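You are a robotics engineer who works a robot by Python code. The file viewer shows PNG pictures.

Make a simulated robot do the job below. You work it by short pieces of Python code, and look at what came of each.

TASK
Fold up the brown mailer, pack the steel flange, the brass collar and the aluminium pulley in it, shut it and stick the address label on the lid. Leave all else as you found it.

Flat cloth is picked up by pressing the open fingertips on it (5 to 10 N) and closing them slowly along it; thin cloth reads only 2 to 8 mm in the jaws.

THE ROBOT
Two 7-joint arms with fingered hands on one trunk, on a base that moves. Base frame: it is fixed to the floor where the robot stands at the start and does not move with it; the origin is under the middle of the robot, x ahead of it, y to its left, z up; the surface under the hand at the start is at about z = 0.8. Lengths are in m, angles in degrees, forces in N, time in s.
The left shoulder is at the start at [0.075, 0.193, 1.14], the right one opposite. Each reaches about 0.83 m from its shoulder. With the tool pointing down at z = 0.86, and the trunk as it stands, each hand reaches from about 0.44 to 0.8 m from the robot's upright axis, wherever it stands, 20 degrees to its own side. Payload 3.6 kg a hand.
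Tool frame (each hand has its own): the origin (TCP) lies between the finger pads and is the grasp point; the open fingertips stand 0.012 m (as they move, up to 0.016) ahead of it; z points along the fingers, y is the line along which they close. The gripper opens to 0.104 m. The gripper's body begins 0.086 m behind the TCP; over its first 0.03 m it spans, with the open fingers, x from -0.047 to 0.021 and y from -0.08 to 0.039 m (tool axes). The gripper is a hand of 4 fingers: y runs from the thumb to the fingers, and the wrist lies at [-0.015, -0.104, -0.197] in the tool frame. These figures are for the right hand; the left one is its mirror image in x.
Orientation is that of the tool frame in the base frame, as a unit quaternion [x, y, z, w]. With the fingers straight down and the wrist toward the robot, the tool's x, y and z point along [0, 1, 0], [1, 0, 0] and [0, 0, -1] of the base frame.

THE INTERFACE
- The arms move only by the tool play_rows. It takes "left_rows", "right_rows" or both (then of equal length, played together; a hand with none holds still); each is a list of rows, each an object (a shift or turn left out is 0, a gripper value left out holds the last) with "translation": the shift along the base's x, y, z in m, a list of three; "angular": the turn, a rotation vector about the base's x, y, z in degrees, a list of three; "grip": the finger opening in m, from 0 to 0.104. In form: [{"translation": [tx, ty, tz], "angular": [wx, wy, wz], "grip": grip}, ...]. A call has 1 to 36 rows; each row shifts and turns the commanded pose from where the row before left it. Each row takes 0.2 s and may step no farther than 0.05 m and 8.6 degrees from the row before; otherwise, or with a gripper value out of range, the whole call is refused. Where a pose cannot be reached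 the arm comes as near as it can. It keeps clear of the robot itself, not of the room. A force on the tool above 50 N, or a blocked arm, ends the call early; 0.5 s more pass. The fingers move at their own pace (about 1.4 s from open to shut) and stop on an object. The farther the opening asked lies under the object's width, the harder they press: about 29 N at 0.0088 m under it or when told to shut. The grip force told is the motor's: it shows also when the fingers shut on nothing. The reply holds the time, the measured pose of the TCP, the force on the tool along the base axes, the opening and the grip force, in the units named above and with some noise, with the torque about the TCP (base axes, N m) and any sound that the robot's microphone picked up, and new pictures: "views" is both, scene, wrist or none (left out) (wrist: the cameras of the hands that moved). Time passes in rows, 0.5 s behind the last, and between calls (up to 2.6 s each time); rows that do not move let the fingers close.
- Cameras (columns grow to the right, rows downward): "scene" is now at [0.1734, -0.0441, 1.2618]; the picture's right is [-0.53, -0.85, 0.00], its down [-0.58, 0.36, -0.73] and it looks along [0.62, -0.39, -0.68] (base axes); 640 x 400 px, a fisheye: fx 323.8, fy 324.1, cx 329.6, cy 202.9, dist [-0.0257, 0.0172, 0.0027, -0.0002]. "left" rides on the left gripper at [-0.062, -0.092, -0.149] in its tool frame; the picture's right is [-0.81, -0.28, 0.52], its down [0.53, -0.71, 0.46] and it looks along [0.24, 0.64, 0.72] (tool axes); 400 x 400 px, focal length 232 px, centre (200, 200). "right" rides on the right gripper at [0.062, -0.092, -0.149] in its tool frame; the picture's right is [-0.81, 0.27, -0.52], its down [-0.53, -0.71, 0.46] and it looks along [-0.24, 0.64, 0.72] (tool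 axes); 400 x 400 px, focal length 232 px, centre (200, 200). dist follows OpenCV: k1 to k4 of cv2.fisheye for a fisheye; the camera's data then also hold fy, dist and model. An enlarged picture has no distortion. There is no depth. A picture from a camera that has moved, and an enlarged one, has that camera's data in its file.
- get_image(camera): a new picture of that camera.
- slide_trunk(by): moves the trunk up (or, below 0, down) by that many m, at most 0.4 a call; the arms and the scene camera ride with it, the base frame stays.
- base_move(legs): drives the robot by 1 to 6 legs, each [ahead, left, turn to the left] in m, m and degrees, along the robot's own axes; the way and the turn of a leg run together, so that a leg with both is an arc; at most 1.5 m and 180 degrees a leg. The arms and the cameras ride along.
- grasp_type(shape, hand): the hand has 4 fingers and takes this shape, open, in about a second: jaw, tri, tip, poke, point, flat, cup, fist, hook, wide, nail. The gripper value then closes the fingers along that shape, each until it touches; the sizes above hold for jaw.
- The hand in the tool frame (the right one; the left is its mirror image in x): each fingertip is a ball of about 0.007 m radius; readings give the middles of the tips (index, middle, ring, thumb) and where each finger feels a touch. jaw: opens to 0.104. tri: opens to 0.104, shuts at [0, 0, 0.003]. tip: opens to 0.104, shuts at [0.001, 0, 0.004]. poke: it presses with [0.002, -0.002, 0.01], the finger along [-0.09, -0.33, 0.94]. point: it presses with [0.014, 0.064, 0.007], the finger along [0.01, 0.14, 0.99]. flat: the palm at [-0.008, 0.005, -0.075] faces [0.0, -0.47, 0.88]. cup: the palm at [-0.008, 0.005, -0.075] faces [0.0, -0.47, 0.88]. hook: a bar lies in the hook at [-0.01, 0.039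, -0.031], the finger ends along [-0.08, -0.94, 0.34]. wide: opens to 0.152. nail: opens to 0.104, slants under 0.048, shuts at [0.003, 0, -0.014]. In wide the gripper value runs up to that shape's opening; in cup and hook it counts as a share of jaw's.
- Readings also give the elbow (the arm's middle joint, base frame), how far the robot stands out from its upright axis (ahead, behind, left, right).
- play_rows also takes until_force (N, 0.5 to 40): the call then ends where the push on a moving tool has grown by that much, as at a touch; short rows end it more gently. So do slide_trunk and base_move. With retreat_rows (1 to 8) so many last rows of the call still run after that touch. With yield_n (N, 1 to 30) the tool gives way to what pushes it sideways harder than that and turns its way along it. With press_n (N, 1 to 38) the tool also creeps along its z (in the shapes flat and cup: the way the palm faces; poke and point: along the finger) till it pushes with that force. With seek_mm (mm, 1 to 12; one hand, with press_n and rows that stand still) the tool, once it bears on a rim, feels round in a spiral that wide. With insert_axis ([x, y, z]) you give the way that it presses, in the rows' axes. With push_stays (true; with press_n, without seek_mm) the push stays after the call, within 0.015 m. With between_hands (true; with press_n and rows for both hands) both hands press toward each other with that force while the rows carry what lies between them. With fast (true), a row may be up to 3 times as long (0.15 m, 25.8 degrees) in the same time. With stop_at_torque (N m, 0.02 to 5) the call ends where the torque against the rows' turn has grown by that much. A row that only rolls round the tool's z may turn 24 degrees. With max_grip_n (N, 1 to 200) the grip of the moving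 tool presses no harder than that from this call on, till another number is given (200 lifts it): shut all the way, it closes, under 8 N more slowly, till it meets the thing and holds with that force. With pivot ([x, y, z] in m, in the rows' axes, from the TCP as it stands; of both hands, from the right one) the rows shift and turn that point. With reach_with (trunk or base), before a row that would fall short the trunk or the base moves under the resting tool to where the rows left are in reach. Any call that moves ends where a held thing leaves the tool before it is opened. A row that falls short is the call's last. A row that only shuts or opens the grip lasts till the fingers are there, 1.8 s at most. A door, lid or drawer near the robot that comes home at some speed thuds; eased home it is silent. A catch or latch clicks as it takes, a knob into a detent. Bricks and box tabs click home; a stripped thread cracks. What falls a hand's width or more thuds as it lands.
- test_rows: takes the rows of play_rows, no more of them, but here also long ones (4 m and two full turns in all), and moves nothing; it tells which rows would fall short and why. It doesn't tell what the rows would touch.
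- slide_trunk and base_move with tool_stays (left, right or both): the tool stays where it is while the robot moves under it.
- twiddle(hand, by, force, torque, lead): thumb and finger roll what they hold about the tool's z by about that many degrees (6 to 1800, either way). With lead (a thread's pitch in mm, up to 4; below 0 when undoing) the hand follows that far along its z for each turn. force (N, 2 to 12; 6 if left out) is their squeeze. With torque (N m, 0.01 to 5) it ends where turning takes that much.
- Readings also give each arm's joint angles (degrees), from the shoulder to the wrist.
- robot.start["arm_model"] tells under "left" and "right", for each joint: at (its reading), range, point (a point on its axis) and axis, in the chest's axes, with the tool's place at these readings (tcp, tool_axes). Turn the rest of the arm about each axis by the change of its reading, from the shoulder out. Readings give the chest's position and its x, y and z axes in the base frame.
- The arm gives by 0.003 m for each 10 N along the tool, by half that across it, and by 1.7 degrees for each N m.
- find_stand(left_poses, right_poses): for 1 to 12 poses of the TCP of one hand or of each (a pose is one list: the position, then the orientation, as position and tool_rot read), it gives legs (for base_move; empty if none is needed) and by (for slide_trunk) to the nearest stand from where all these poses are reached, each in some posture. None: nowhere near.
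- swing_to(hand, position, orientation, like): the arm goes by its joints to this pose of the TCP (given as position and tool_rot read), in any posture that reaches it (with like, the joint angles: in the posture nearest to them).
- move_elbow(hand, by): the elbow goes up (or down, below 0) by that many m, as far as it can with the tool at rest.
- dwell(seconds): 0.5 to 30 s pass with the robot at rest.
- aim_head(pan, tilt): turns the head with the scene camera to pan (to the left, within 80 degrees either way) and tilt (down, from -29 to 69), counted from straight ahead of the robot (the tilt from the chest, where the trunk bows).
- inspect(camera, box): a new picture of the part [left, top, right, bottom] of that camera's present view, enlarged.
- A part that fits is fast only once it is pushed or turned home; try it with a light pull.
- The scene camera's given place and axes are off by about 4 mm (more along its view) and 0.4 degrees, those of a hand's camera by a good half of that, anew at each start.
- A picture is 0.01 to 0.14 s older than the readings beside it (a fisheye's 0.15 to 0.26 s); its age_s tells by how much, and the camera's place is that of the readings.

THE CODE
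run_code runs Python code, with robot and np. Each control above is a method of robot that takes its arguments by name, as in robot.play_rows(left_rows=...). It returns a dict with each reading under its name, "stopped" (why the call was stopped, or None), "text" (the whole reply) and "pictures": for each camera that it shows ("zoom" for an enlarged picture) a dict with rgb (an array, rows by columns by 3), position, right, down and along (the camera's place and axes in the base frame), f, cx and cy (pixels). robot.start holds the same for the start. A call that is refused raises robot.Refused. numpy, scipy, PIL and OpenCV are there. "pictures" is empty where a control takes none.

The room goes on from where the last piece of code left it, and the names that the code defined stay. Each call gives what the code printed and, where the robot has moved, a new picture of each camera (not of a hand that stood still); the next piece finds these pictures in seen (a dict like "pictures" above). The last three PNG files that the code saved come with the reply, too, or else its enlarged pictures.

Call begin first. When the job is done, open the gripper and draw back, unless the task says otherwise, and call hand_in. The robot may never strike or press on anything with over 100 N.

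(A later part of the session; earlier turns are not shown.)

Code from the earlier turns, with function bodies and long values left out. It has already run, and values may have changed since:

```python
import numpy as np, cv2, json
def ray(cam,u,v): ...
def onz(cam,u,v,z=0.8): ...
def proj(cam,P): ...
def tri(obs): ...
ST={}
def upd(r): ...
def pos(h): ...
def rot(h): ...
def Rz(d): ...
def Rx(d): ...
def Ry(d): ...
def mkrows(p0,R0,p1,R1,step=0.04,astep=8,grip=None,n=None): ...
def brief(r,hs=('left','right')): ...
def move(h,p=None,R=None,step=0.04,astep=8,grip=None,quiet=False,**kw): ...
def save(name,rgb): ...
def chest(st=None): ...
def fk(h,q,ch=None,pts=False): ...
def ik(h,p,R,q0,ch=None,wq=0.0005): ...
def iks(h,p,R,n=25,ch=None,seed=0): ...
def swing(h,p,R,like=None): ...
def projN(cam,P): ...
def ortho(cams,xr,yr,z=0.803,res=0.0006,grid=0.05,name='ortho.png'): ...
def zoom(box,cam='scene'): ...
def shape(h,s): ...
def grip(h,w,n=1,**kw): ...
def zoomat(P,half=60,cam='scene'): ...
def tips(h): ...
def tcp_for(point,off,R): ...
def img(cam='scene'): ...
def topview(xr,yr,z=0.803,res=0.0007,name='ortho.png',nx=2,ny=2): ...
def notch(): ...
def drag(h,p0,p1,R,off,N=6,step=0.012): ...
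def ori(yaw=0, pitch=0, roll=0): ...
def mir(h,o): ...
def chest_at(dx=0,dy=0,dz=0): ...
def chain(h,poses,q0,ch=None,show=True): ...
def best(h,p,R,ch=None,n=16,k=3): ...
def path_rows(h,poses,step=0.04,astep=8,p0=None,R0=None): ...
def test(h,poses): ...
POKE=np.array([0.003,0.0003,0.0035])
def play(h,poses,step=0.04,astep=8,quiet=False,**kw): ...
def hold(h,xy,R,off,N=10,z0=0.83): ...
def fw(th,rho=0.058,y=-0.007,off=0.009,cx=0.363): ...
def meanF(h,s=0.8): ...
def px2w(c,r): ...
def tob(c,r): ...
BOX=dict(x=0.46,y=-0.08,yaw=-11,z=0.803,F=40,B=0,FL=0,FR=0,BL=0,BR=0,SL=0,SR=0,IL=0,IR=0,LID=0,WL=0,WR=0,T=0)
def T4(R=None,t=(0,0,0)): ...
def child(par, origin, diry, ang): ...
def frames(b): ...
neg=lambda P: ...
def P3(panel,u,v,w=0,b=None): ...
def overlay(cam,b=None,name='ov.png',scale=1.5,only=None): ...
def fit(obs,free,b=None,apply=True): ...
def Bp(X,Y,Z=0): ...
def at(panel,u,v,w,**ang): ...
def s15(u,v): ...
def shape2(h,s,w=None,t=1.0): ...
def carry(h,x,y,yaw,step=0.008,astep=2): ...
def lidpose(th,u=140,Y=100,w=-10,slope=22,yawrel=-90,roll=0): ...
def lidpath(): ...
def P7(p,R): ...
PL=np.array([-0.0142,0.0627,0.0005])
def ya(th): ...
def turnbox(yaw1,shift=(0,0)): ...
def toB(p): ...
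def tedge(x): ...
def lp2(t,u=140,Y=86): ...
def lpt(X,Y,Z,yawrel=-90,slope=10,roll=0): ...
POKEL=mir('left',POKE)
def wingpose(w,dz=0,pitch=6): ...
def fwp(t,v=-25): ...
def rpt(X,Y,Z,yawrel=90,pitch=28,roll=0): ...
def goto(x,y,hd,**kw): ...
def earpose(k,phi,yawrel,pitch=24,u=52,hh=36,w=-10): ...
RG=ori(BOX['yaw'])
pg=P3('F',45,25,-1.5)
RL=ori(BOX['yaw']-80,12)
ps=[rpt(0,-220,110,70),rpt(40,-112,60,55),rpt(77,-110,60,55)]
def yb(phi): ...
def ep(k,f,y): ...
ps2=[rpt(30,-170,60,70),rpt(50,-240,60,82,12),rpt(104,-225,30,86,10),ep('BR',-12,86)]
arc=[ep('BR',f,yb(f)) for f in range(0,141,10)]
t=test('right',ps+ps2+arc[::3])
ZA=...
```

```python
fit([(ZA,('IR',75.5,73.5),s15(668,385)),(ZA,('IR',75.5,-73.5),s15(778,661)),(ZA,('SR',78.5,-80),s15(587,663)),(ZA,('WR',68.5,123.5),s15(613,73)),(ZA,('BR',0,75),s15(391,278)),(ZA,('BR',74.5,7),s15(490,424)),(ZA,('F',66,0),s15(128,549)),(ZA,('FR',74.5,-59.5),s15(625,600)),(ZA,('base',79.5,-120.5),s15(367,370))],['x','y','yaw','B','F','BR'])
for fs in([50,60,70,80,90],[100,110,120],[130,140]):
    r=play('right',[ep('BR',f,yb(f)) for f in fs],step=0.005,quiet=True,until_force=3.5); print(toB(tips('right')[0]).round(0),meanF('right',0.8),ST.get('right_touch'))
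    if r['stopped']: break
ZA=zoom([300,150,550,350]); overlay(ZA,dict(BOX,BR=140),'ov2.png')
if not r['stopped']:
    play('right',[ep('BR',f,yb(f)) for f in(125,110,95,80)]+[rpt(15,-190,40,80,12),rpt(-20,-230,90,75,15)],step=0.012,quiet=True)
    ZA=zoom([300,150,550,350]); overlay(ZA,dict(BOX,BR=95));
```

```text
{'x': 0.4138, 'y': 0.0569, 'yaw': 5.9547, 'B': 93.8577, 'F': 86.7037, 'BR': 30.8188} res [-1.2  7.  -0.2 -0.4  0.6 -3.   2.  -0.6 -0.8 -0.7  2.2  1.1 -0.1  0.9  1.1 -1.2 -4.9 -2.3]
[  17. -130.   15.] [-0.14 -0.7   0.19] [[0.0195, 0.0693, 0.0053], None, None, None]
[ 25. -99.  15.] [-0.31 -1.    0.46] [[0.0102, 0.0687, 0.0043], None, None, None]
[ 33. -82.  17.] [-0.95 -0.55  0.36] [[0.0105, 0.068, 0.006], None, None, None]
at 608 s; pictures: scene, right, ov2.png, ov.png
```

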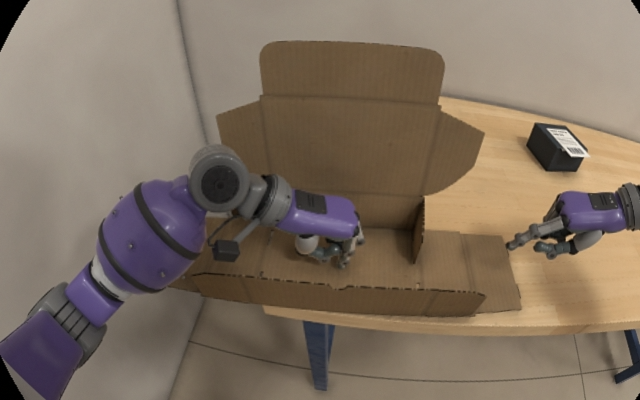

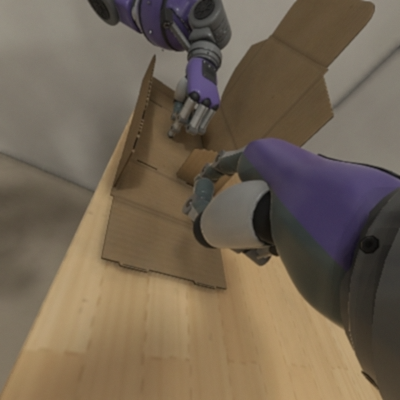

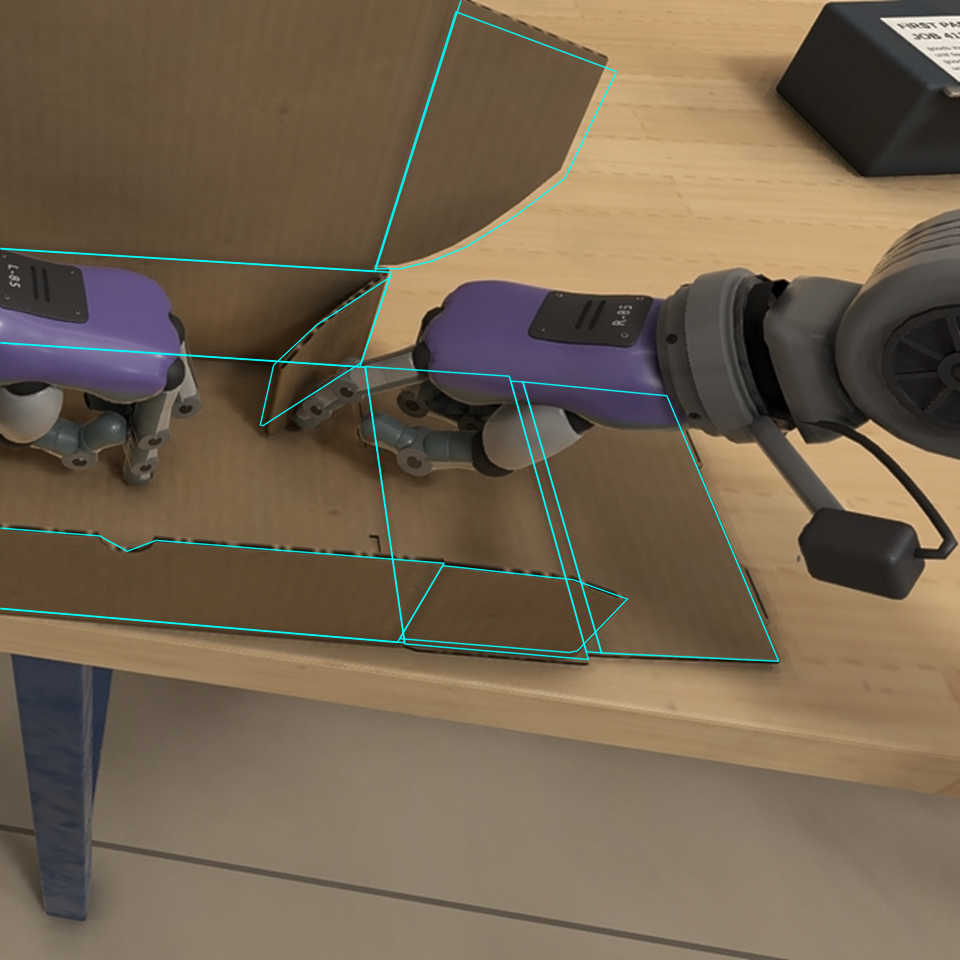

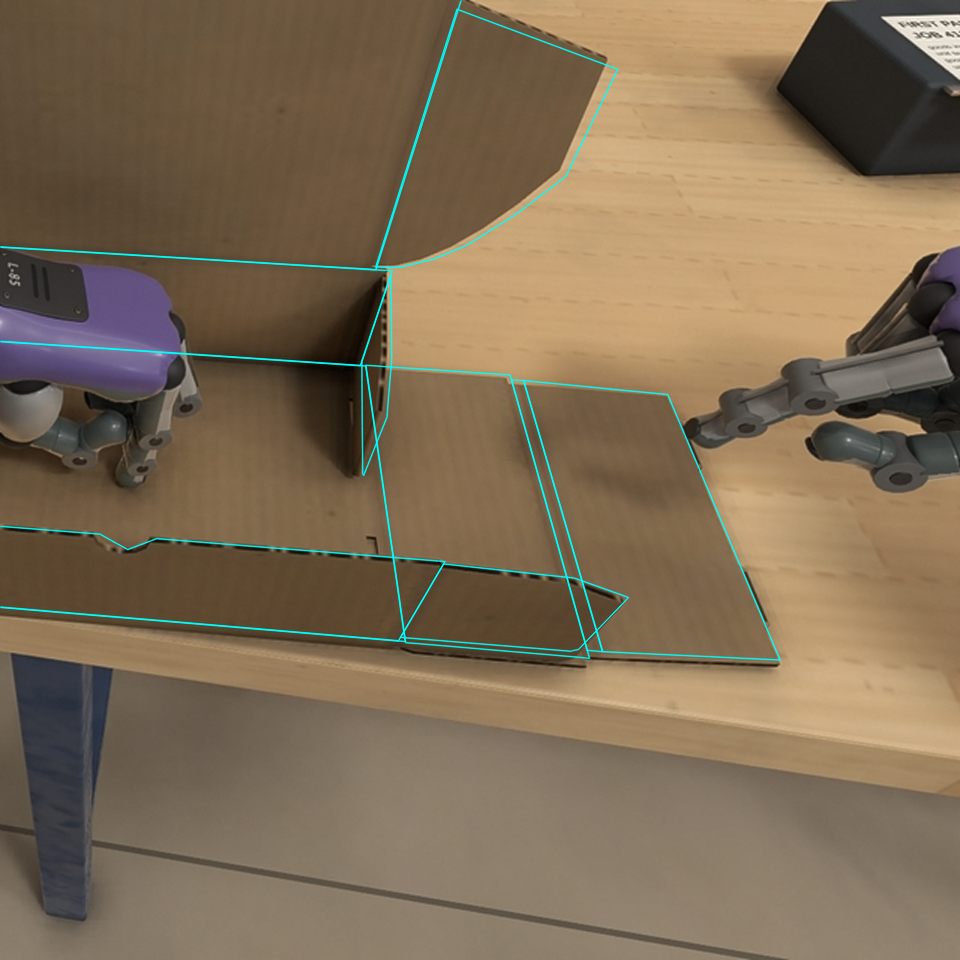

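```python
BOX.update(BR=99,B=92)
def yf(phi): return float(np.interp(phi,[0,60,140],[75,80,74]))
ps=[rpt(-60,-250,90,75,12),rpt(-112,-230,40,75,10),ep('FR',-14,75)]
arc=[ep('FR',f,yf(f)) for f in range(0,141,10)]
t=test('right',ps+arc[::3])
if 'every row' in t:
    play('right',ps,step=0.02,quiet=True); print(ST['right_joint angles'])
    for seg in(arc[:5],arc[5:10],arc[10:]):
        r=play('right',seg,step=0.005,quiet=True,until_force=3.5); print(toB(tips('right')[0]).round(0),meanF('right',0.8),ST.get('right_touch'))
        if r['stopped']: break
    ZA=zoom([300,150,550,350]); overlay(ZA,dict(BOX,FR=140),'ov2.png')
    if not r['stopped']:
        play('right',[ep('FR',f,yf(f)) for f in(125,110,95,80)]+[rpt(-25,-190,40,78,12),rpt(-20,-230,90,75,15)],step=0.012,quiet=True)
        ZA=zoom([300,150,550,350]); overlay(ZA,dict(BOX,FR=99));
```

```text
every row is in reach
right fingertips at the last pose, as now bent (base frame): [[0.402, -0.043, 0.819], [0.413, -0.125, 0.862], [0.428, -0.13, 0.868], [0.392, -0.078, 0.84]]
[62.8, 89.5, -52.4, 124.4, 120.6, -40.2, -64.4]
[ -49. -174.   14.] [-1.12 -1.13  0.18] [[0.0098, 0.0691, 0.0037], None, None, None]
[ -19. -131.   14.] [ 0.33 -0.68  0.09] [[0.0187, 0.0684, 0.0045], None, None, None]
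[-34. -81.  16.] [ 0.92 -0.34 -0.24] [[0.0181, 0.0676, 0.0049], None, None, None]
at 628 s; pictures: scene, right, left, ov2.png, ov.png
```

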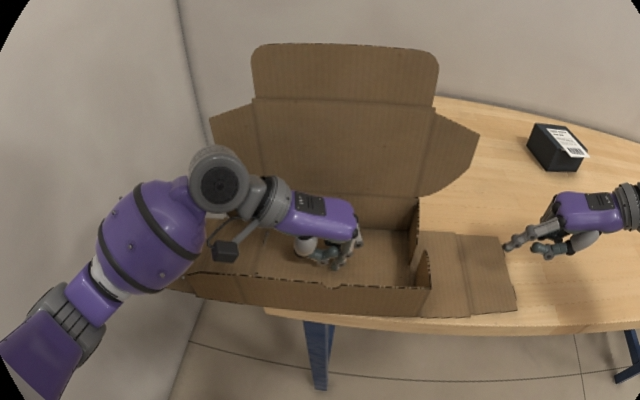

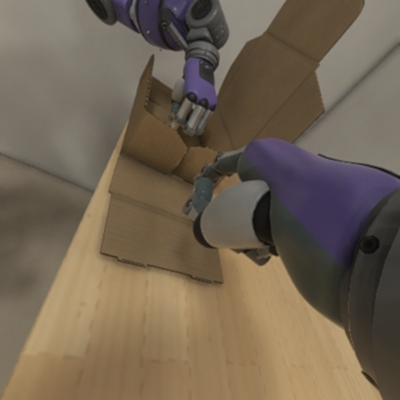

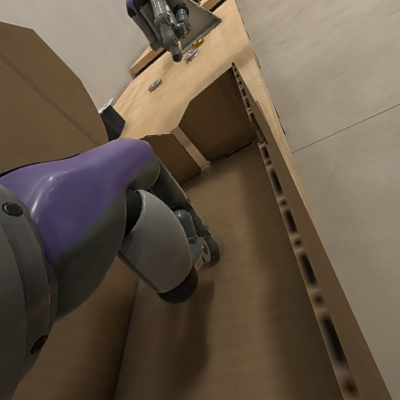

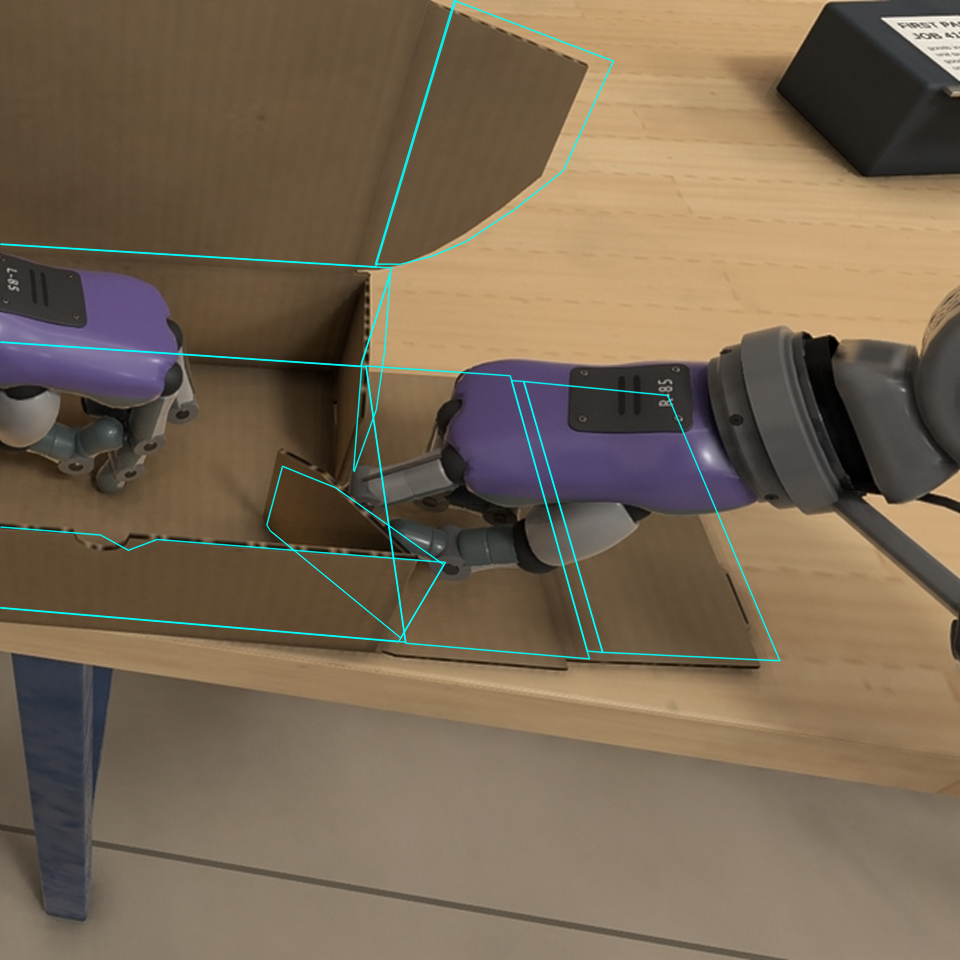

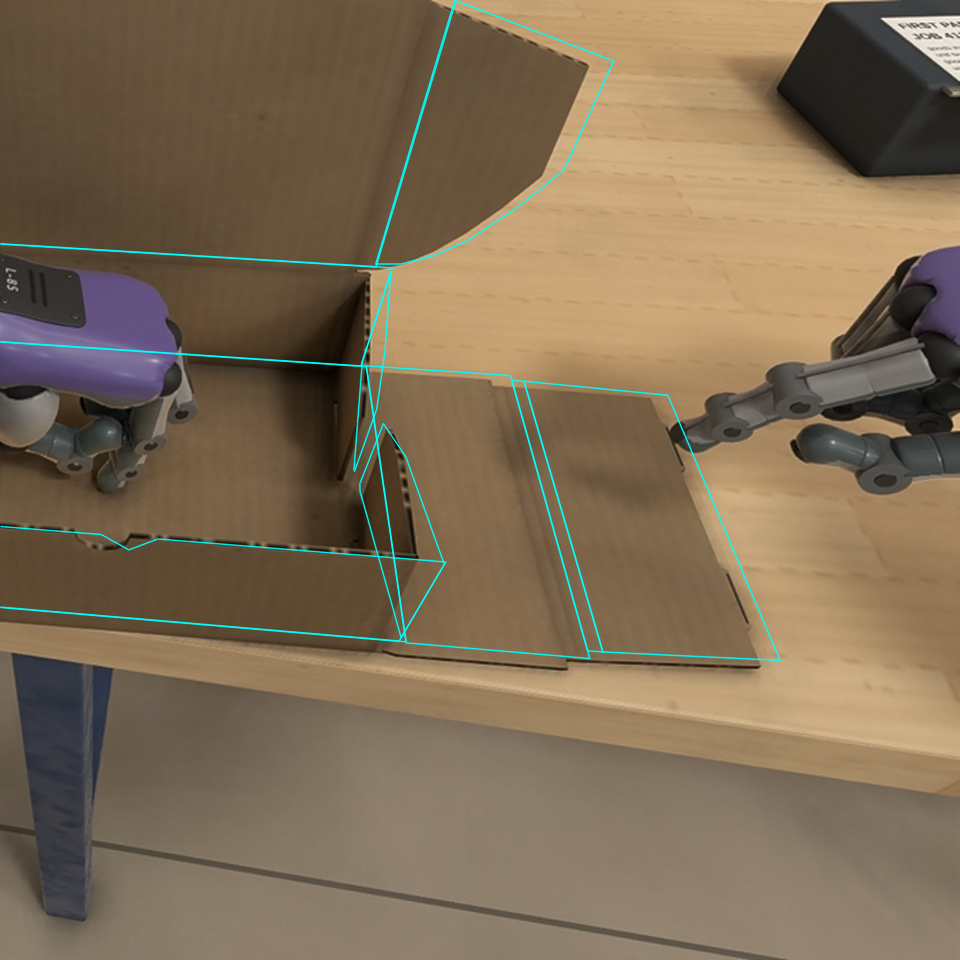

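```python
BOX.update(FR=90)
fit([(ZA,('IR',75.5,73.5),s15(651,399)),(ZA,('IR',75.5,-73.5),s15(759,666)),(ZA,('SR',78.5,-80),s15(567,668)),(ZA,('SR',78.5,80),s15(491,380)),(ZA,('WR',68.5,123.5),s15(587,66)),(ZA,('BR',0,75),s15(367,277)),(ZA,('BR',74.5,7),s15(340,480)),(ZA,('F',66,0),s15(104,547)),(ZA,('F',77,120.5),s15(415,554)),(ZA,('FR',74.5,-59.5),s15(389,430))],['x','y','yaw','B','F','BR','FR'])
move('left',pos('left')+[0,0,0.01],quiet=True)
play('left',[(pos('left')+[-0.01,0,0.11],RL),(pos('left')+[0.0,0.22,0.12],RL)],quiet=True)
shape2('left','point'); shape2('right','poke')
RR=ori(BOX['yaw']+80,8)
play('right',[(tcp_for(Bp(-20,-200,140),POKE,RR),RR),(tcp_for(Bp(-10,10,120),POKE,RR),RR)],quiet=True)
hold('right',Bp(-10,10)[:2],RR,POKE,15)
ZA=zoom([130,30,550,390]); overlay(ZA);
```

```text
{'x': 0.4068, 'y': 0.0671, 'yaw': 6.3041, 'B': 91.9872, 'F': 92.1688, 'BR': 96.3228, 'FR': 87.3236} res [-1.7  0.2 -0.3  0.9  0.4 -1.  -0.2  0.1  0.3 -0.3  1.   0.7  0.1 -0.6 -1.  -0.4  1.2  0.1 -0.   0.5]
left point 0.096 [[-0.0141, 0.063, -0.0002], [0.0092, -0.0072, -0.0585], [0.0256, -0.0102, -0.0627], [-0.0182, 0.0303, -0.0273]]
right poke 0.0 [[0.0022, 0.0012, 0.0035], [-0.0082, -0.0041, -0.0477], [-0.0252, -0.0081, -0.0558], [0.0063, -0.0027, -0.0411]]
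right p [0.3992 0.0773 0.8125] F [1.9, 4.2, 13.9] w 0.0 gF 0.0 J [87.4, 35.1, -65.0, 109.6, 76.1, -57.0, -17.2]
  >> left_mean force: [-0.16, 0.14, -0.04]
  >> right_mean force: [1.34, 2.45, 12.7]
  >> right_still pressing with: 15
  >> right_touch: [[0.0074, -0.0002, 0.0105], -, -, -]
  >> right joints allow a turn about the tool's z of: [100.0, -170.0]
[0.3942 0.0753 0.8104]
at 645 s; pictures: scene, right, left, ov.png
```

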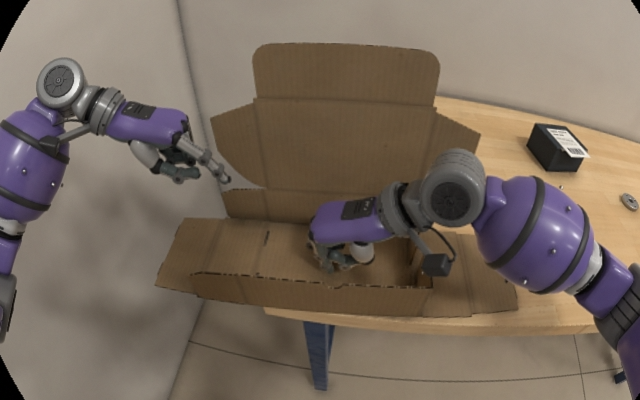

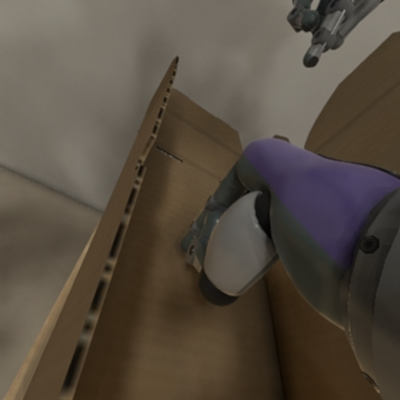

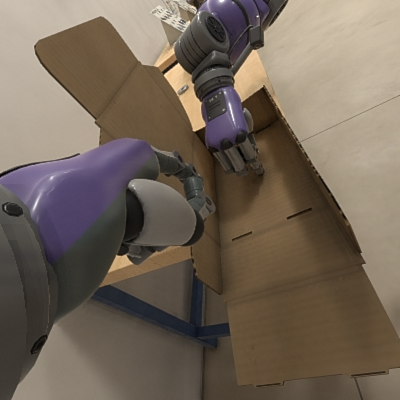

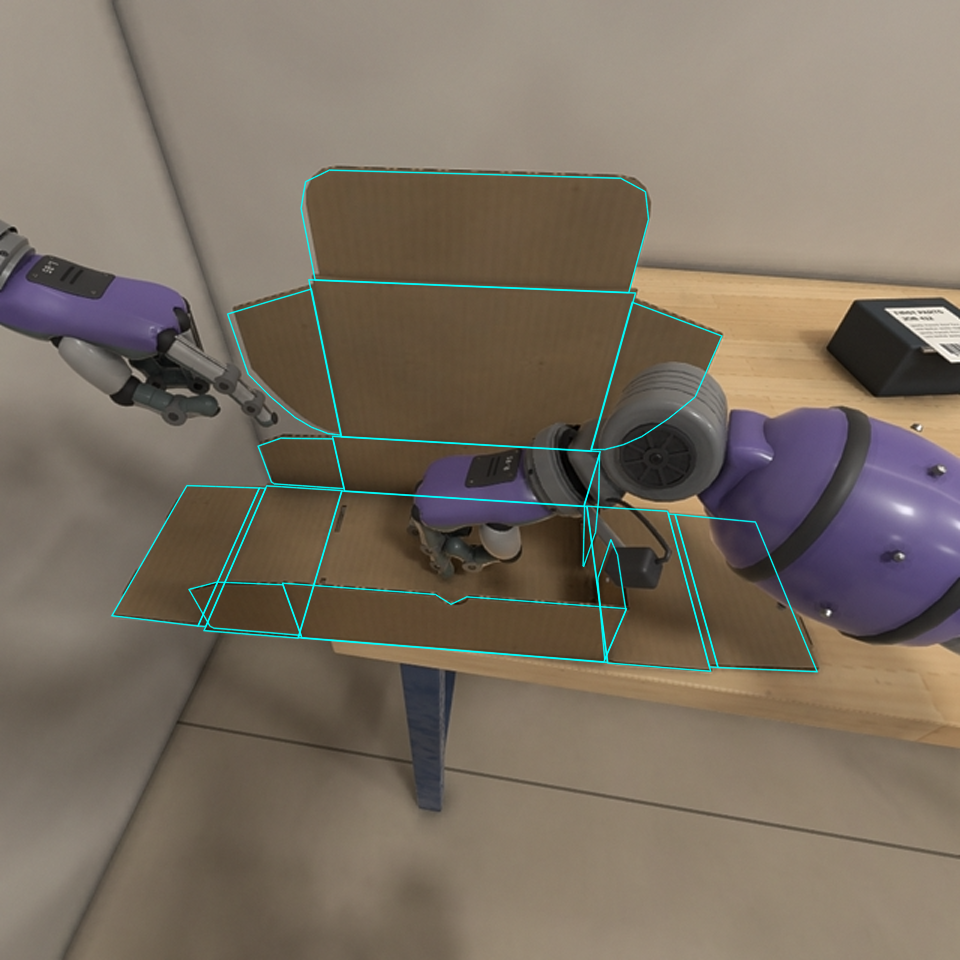

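```python
def lpt(X,Y,Z,yawrel=-90,pitch=28,roll=0):
    R=ori(BOX['yaw']+yawrel,pitch,roll); return tcp_for(Bp(X,Y,Z),PL,R),R
ps=[lpt(20,240,100,-80,12),lpt(104,222,35,-84,10),ep('BL',-12,-85)]
arc=[ep('BL',f,-yb(f)) for f in range(0,141,10)]
t=test('left',ps+arc[::3]); chain('left',ps+arc[::4],ST['left_joint angles'])
def earfold(h,k,ps,yfun,last,end=140):
    play(h,ps,step=0.02,quiet=True); print(ST[h+'_joint angles'],ST['stands out'])
    fs=list(range(0,end-4,10))+[end]
    for seg in(fs[:5],fs[5:10],fs[10:]):
        r=play(h,[ep(k,f,yfun(f)) for f in seg],step=0.005,quiet=True,until_force=3.5); print(toB(tips(h)[0]).round(0),meanF(h,0.8),ST.get(h+'_touch'))
        if r['stopped']: return False
    play(h,[ep(k,f,yfun(f)) for f in(125,110,95,80)]+last,step=0.012,quiet=True); return True
if 'every row' in t:
    ok=earfold('left','BL',ps,lambda f:-yb(f),[lpt(15,190,40,-80,12),lpt(-20,230,90,-75,15)])
    ZA=zoom([130,150,380,350]); overlay(ZA,dict(BOX,BL=97));
```

```text
every row is in reach
left fingertips at the last pose, as now bent (base frame): [[0.419, 0.168, 0.818], [0.398, 0.248, 0.863], [0.41, 0.259, 0.867], [0.397, 0.197, 0.839]]
0 [ 69.  59. -15.  84. 108. -94. -66.] e 0.0000 0.0 mg 21 elbow [0.1  0.47 0.97] wrist [0.37 0.51 1.06]
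1 [ 89.  43. -33.  53.  98. -95. -84.] e 0.0000 0.0 mg 20 elbow [0.19 0.42 0.98] wrist [0.47 0.5  1.  ]
2 [ 85.  42. -35.  60.  99. -90. -80.] e 0.0000 0.0 mg 25 elbow [0.19 0.41 0.96] wrist [0.48 0.46 0.98]
3 [ 84.  44. -35.  63. 100. -90. -79.] e 0.0000 0.0 mg 25 elbow [0.18 0.42 0.96] wrist [0.47 0.46 0.98]
4 [ 73.  51. -30.  81. 103. -84. -71.] e 0.0000 0.0 mg 31 elbow [0.13 0.44 0.95] wrist [0.42 0.44 0.98]
5 [ 61.  55. -25.  98.  99. -74. -57.] e 0.0000 0.0 mg 41 elbow [0.09 0.46 0.94] wrist [0.37 0.41 0.98]
6 [ 57.  57. -27. 111.  89. -61. -36.] e 0.0000 0.0 mg 33 elbow [0.08 0.46 0.94] wrist [0.34 0.35 0.98]
[83.1, 38.5, -27.5, 59.4, 92.9, -93.2, -79.3] [0.624, 0.28, 0.481, 0.421]
[ 49. 172.  13.] [ 0.77  0.78 -0.36] [[-0.0187, 0.0678, 0.0047], None, None, None]
[ 19. 130.  15.] [0.02 0.65 0.19] [[-0.0186, 0.0679, 0.0042], None, None, None]
[36. 80. 13.] [-0.65  0.75 -0.1 ] [[-0.0095, 0.0693, 0.0045], None, None, None]
at 666 s; pictures: scene, left, ov.png
```

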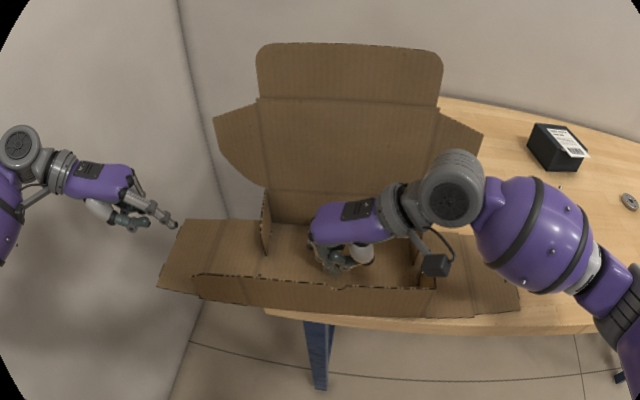

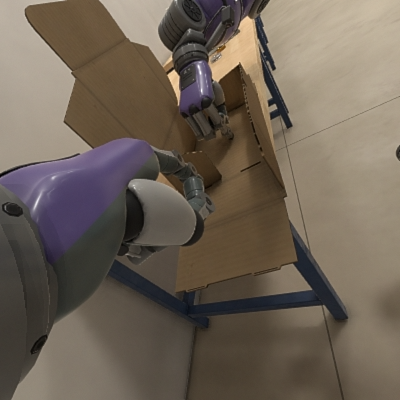

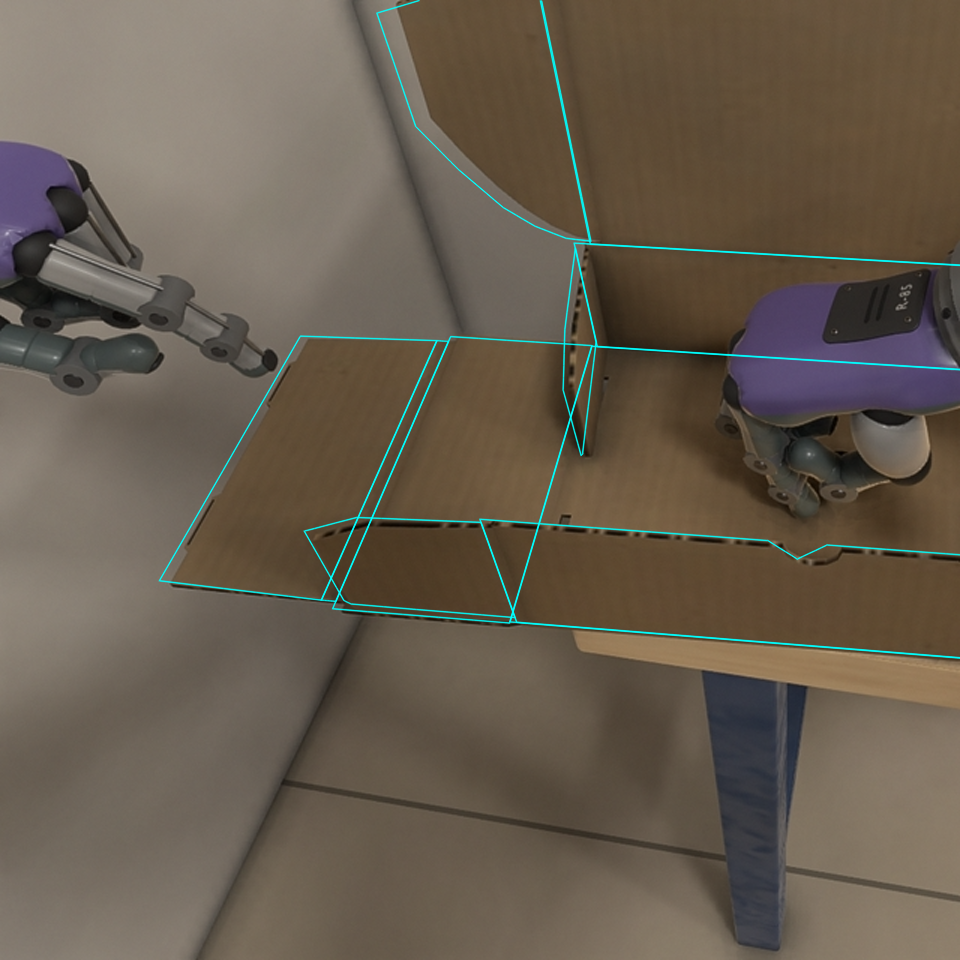

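```python
BOX.update(BL=96)
fit([(ZA,('IL',75.5,73.5),s15(170,583)),(ZA,('IL',75.5,-73.5),s15(311,338)),(ZA,('SL',78.5,80),s15(343,611)),(ZA,('BL',0,-75),s15(588,247)),(ZA,('BL',74.5,-7),s15(591,456)),(ZA,('F',66,0),s15(814,562)),(ZA,('FL',74.5,59.5),s15(316,535)),(ZA,('WL',68.5,-67),s15(430,118))],['x','y','yaw','B','F','BL','WL'])
ps=[lpt(-60,250,90,-75,12),lpt(-112,230,40,-75,10),ep('FL',-14,-75)]
t=test('left',ps+[ep('FL',f,-yf(f)) for f in range(0,147,36)])
if 'every row' in t:
    ok=earfold('left','FL',ps,lambda f:-yf(f),[lpt(-25,190,40,-78,12),lpt(-20,250,90,-75,15)],end=146)
    ZA=zoom([130,150,380,350]); overlay(ZA,dict(BOX,FL=97));
```

```text
{'x': 0.4067, 'y': 0.0612, 'yaw': 6.3623, 'B': 90.7184, 'F': 91.7802, 'BL': 96.7537, 'WL': -2.5355} res [ 0.3  0.3 -1.2 -0.2  0.9  0.2 -0.8  0.2 -0.  -0.6 -1.3  0.3  0.6 -0.2  1.4  0.9]
every row is in reach
left fingertips at the last pose, as now bent (base frame): [[0.362, 0.136, 0.818], [0.353, 0.217, 0.863], [0.366, 0.227, 0.868], [0.344, 0.167, 0.84]]
[12.8, 61.1, 16.6, 122.2, 102.4, -71.4, -57.0] [0.506, 0.28, 0.544, 0.421]
[-49. 174.  15.] [-1.11  0.53  0.07] [[-0.0101, 0.0688, 0.0059], None, None, None]
[-18. 130.  14.] [-0.28  0.99 -0.06] [[-0.0192, 0.0691, 0.0051], None, None, None]
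left p [0.3541 0.2008 0.8085] F [1.5, 2.8, -0.2] w 0.0961 gF 0.1 J [47.9, 51.9, -16.6, 119.3, 86.5, -71.0, -38.7]
STOPPED stopped in row 16 (left hand): the force on the tool changed by as much as was asked; the commanded pose now lies on the row's line, as far along as the tool got
  >> left_touch: [[-0.0182, 0.0676, -0.0036], -, -, -]
  >> right_still pressing with: 15
  >> right_touch: [[0.007, -0.0064, 0.0074], -, -, -]
  >> left joints allow a turn about the tool's z of: [170.0, -100.0]
  >> stopped in row 16 (left hand): the force on the tool changed by as much as was asked; the commanded pose now lies on the row's line, as far along as the tool got
   err [0.0036 0.0053 0.0019] 0.6
[-32.  82.  17.] [1.68 3.11 0.82] [[-0.0193, 0.0671, 0.0059], None, None, None]
at 682 s; pictures: scene, left, ov.png
```

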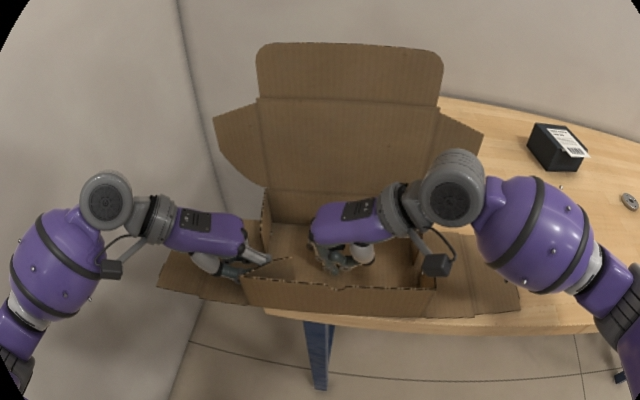

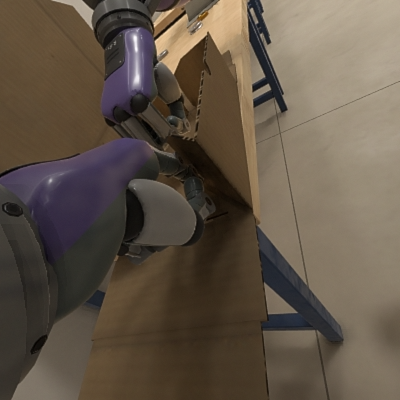

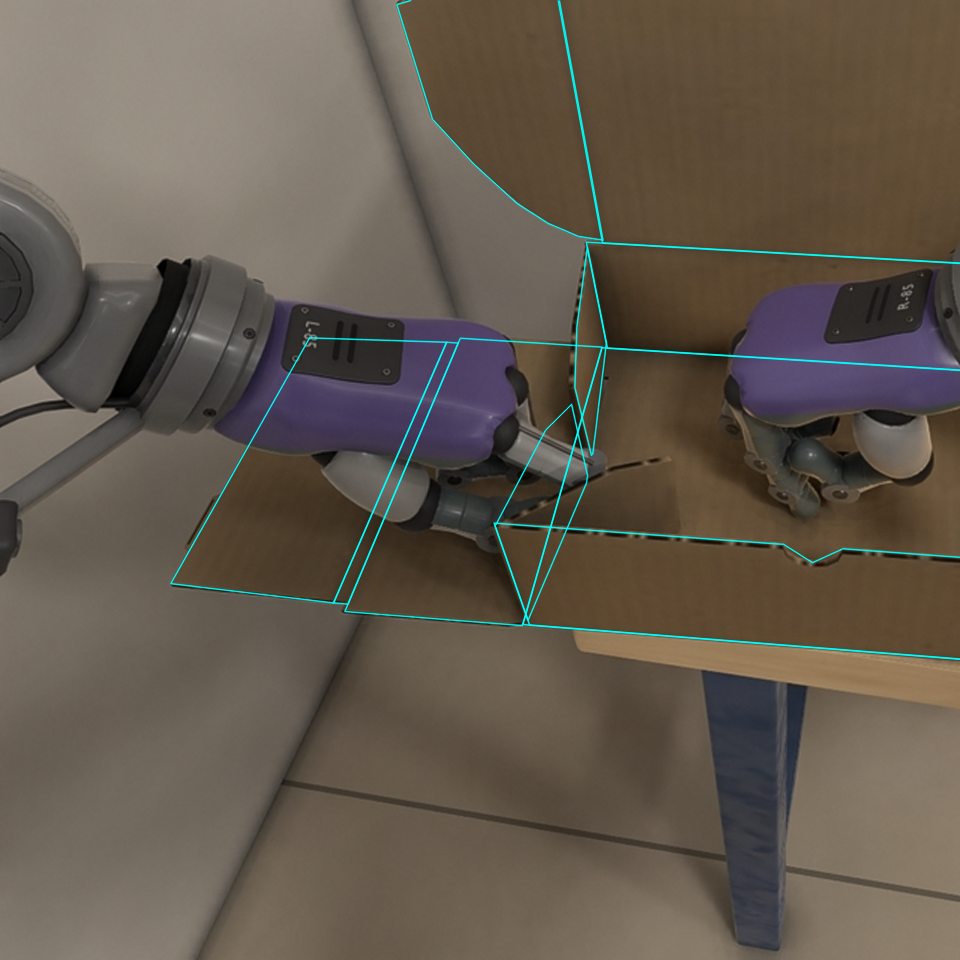

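```python
play('left',[ep('FL',f,-yf(f)) for f in(125,110,95,80)]+[lpt(-25,190,40,-78,12),lpt(-20,270,90,-70,15)],step=0.012,quiet=True)
BOX['FL']=97
move('right',pos('right')+[0,0,0.02],quiet=True)
RR=ori(BOX['yaw']+82,14)
def hold2(h,xy,R,off,dz=0.006,z0=0.825):
    move(h,tcp_for([xy[0],xy[1],z0],off,R),R,quiet=True)
    upd(robot.play_rows(**{h+'_rows':[{'translation':[0,0,-0.002]}]*int((z0-0.80)/0.002)},until_force=2))
    r=upd(robot.play_rows(**{h+'_rows':[{'translation':[0,0,-dz/3]}]*3+[{}]*3})); print(h,'hold',r.get(h+'_mean force'),toB(tips(h)[0]).round(1))
hold2('right',Bp(-8,-20)[:2],RR,POKE,0.007); print(meanF('right',1.5))
def sp(th,u,X=-15,yawrel=-60,pitch=55,w=-11):
    b=dict(BOX,SL=th); p=P3('SL',u,-X,w,b=b); R=ori(BOX['yaw']+yawrel,pitch); return tcp_for(p,PL,R),R
ps=[lpt(-50,320,60,-50,45),lpt(-50,320,-40,-50,58),sp(-11,138,-20,-52,58),sp(15,135,-18,-58,60),sp(45,128,-15,-70,55),sp(88,125,-12,-80,40)]
t=test('left',ps); chain('left',ps,ST['left_joint angles'])
ZA=zoom([130,150,380,350]); overlay(ZA);
```

```text
right hold [-0.97, 1.17, 12.77] [ -5.5 -18.5   7. ]
[ 0.01  1.32 12.35]
every row is in reach
left fingertips at the last pose, as now bent (base frame): [[0.38, 0.198, 0.928], [0.376, 0.292, 0.928], [0.39, 0.301, 0.93], [0.364, 0.237, 0.928]]
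0 [ 10.  41.  37.  93. 127. -75. -82.] e 0.0000 0.0 mg 37 elbow [-0.08  0.41  0.88] wrist [0.16 0.57 0.88]
1 [  23.   36.   21.   62.  136.  -87. -110.] e 0.0000 0.0 mg 28 elbow [-0.03  0.39  0.84] wrist [0.16 0.57 0.73]
2 [  24.   31.   17.   71.  132.  -78. -107.] e 0.0000 0.0 mg 32 elbow [-0.02  0.36  0.83] wrist [0.2  0.52 0.73]
3 [ 27.  35.  18.  77. 134. -81. -98.] e 0.0000 0.0 mg 30 elbow [-0.02  0.38  0.84] wrist [0.23 0.53 0.78]
4 [ 33.  43.  11.  84. 134. -81. -87.] e 0.0000 0.0 mg 30 elbow [0.01 0.42 0.87] wrist [0.28 0.52 0.86]
5 [ 46.  51.  -4.  99. 125. -75. -69.] e 0.0000 0.0 mg 39 elbow [0.05 0.45 0.91] wrist [0.34 0.45 0.97]
at 694 s; pictures: scene, right, left, ov.png
```

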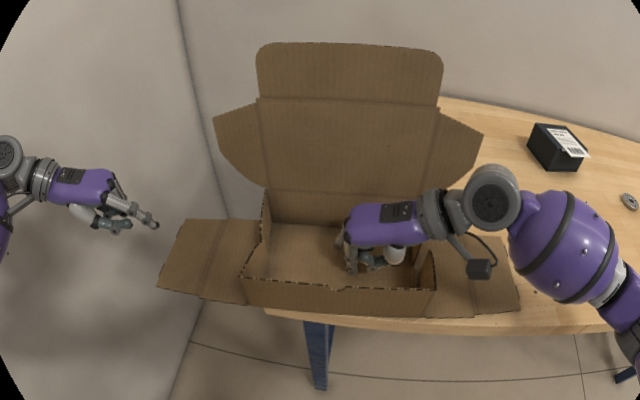

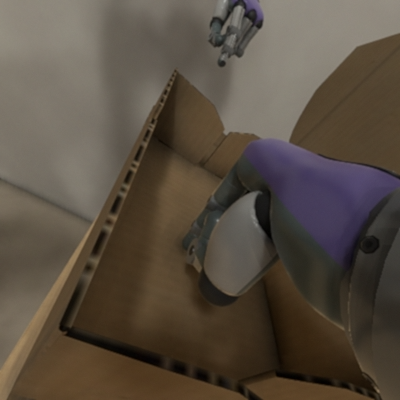

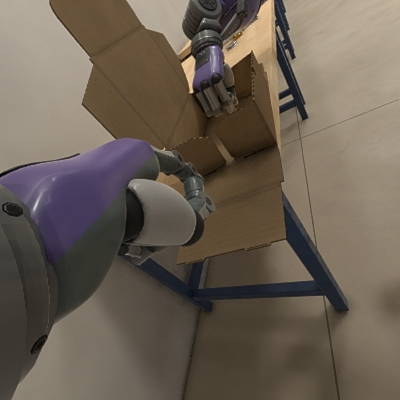

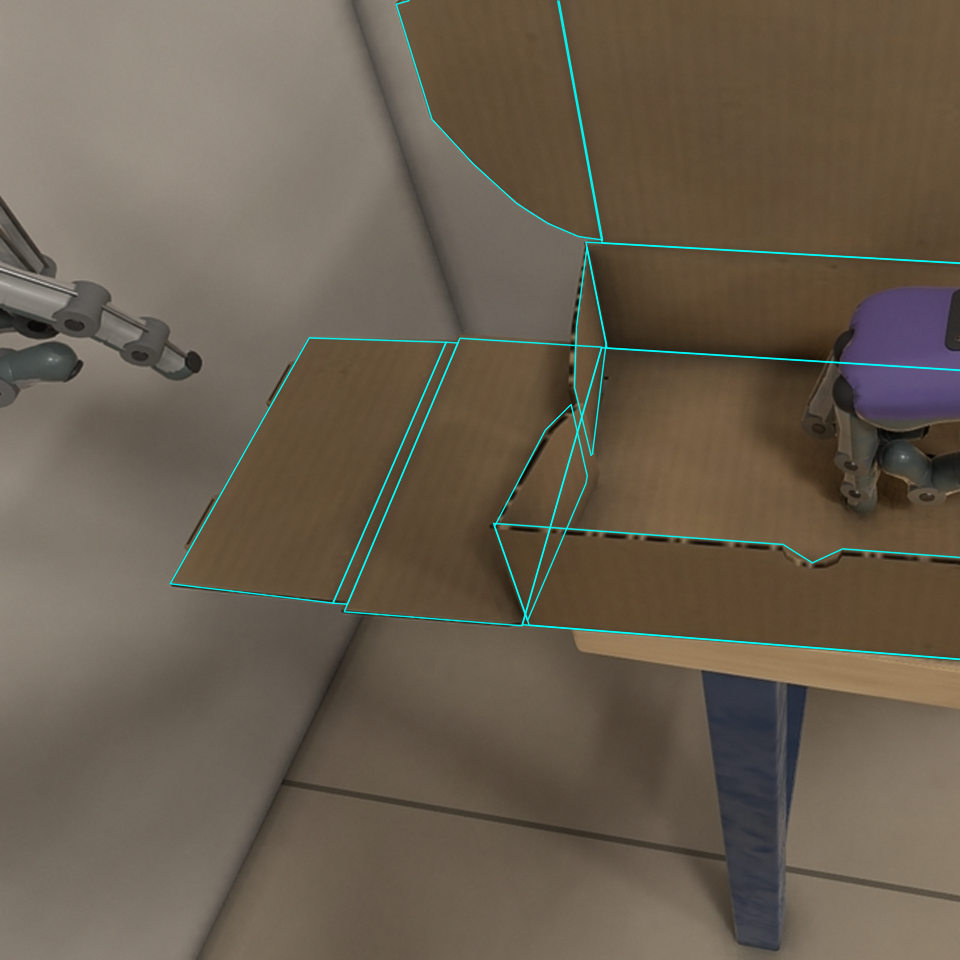

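```python
BOX.update(FL=99,F=91)
ps=[lpt(-110,270,70,-45,40),lpt(-115,265,-42,-35,60),sp(-13,135,-40,-35,60)]
arc=[sp(0,133,-40,-37,62),sp(15,130,-35,-45,62),sp(30,128,-25,-56,60),sp(45,126,-18,-66,55),sp(60,125,-14,-72,50),sp(75,125,-12,-78,45),sp(88,125,-12,-80,40)]
t=test('left',ps+arc)
if 'every row' in t:
    play('left',ps,step=0.02,quiet=True); print(ST['stands out'],meanF('left'))
    for seg in(arc[:2],arc[2:4],arc[4:]):
        r=play('left',seg,step=0.008,astep=4,quiet=True); F=meanF('left',0.6); print(toB(tips('left')[0]).round(0),F,ST.get('left_touch'),ST['stands out'])
        if np.linalg.norm(F)>4 or np.linalg.norm(F)<0.3: break
    ZA=zoom([130,120,380,350]); overlay(ZA,dict(BOX,SL=84,IL=12));
```

```text
every row is in reach
left fingertips at the last pose, as now bent (base frame): [[0.38, 0.198, 0.928], [0.376, 0.292, 0.927], [0.39, 0.301, 0.929], [0.364, 0.237, 0.928]]
[0.513, 0.28, 0.497, 0.455] [-0.01  0.05 -0.1 ]
[-38. 251.  22.] [-0.56  0.21 -0.85] [[-0.0166, 0.068, -0.0192], None, None, None] [0.512, 0.28, 0.521, 0.456]
[-16. 221.  81.] [ 0.17  0.88 -1.02] [[-0.0187, 0.0679, 0.0055], None, None, None] [0.512, 0.28, 0.532, 0.456]
[-12. 140. 123.] [0.07 0.84 0.01] [[-0.0191, 0.0668, 0.0055], None, None, None] [0.512, 0.28, 0.497, 0.456]
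at 710 s; pictures: scene, left, ov.png
```

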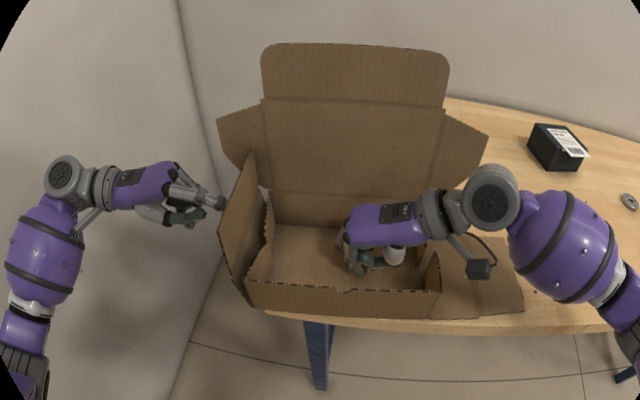

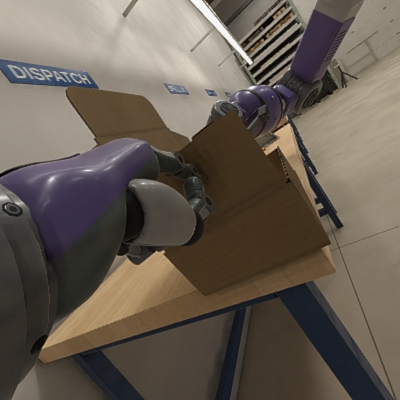

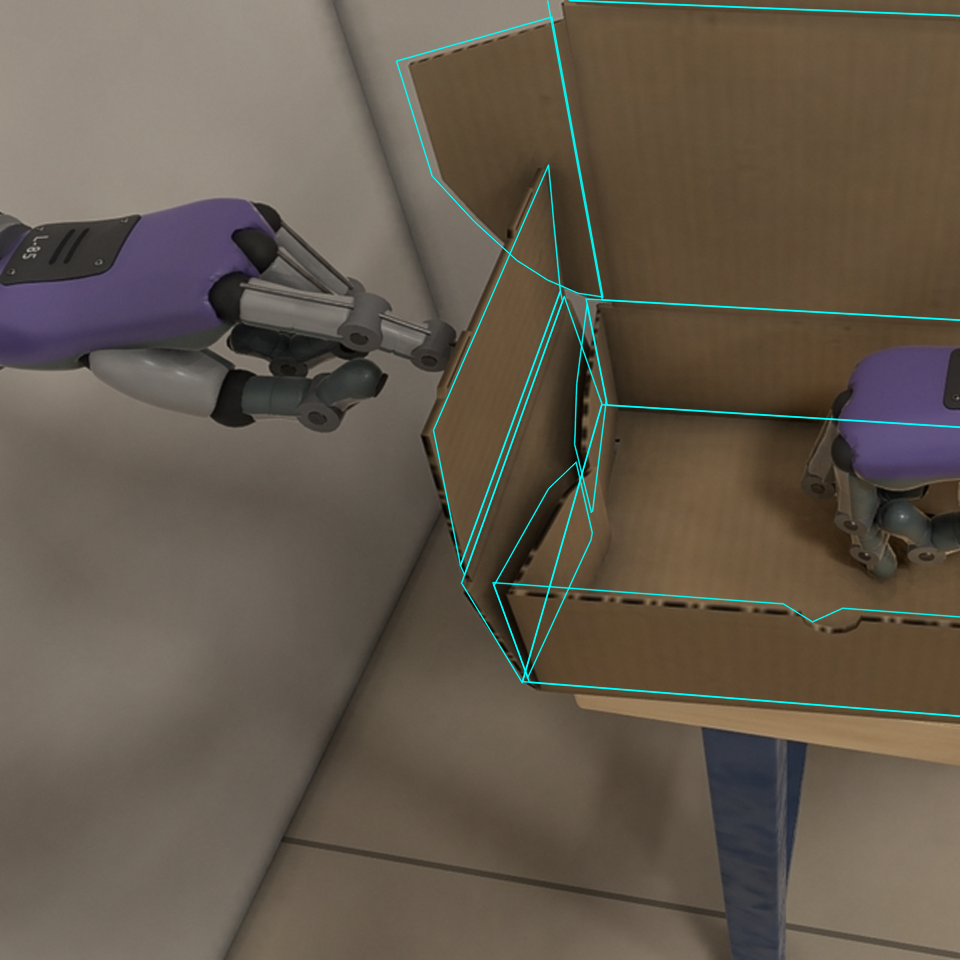

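```python
BOX.update(SL=81,IL=12)
fit([(ZA,('BL',0,-75),s15(599,305)),(ZA,('F',66,0),s15(831,631)),(ZA,('F',77,-120.5),s15(509,593)),(ZA,('WL',68.5,-123.5),s15(410,66)),(ZA,('SL',0,80),s15(537,687)),(ZA,('SL',78.5,80),s15(465,589)),(ZA,('IL',75.5,73.5),s15(430,434)),(ZA,('IL',75.5,-73.5),s15(547,167)),(ZA,('base',79.5,0),s15(850,423))],['x','y','yaw','B','F','SL','IL'])
def fp(psi,pitch,s=52,X=-12,SL=90,yawrel=-85):
    b=dict(BOX,SL=SL,IL=psi); p=P3('IL',s,-X,-10.5,b=b); R=ori(BOX['yaw']+yawrel,pitch); return tcp_for(p,PL,R),R
for seg in([(10,40),(25,37),(40,33)],[(55,28),(70,22),(85,16),(100,10)]):
    r=play('left',[fp(*a) for a in seg],step=0.007,astep=4,quiet=True); F=meanF('left',0.6); print(toB(tips('left')[0]).round(0),F,ST.get('left_touch'))
    if np.linalg.norm(F)>6: break
ZA=zoom([180,150,380,350]); overlay(ZA,dict(BOX,SL=88,IL=100));
ZB=zoom([0,0,400,400],'right'); overlay(ZB,dict(BOX,SL=88,IL=100),'ov2.png',only=['SL','IL','GL','F','FL','BL']);
```

```text
{'x': 0.4057, 'y': 0.0535, 'yaw': 6.1894, 'B': 91.3988, 'F': 89.3724, 'SL': 79.9399, 'IL': 14.3969} res [ 1.6  2.1 -0.   0.6 -0.1 -0.5  1.2  0.2  0.5 -0.   0.1 -0.9 -0.   0.3 -0.1  0.6 -3.9 -0.5]
[-10.  97. 133.] [0.46 1.61 0.36] [[-0.0187, 0.0685, 0.0048], None, None, None]
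[-13.  64.  85.] [0.56 0.64 1.93] [[-0.014, 0.0615, 0.0049], None, None, None]
at 716 s; pictures: scene, left, ov.png, ov2.png
```

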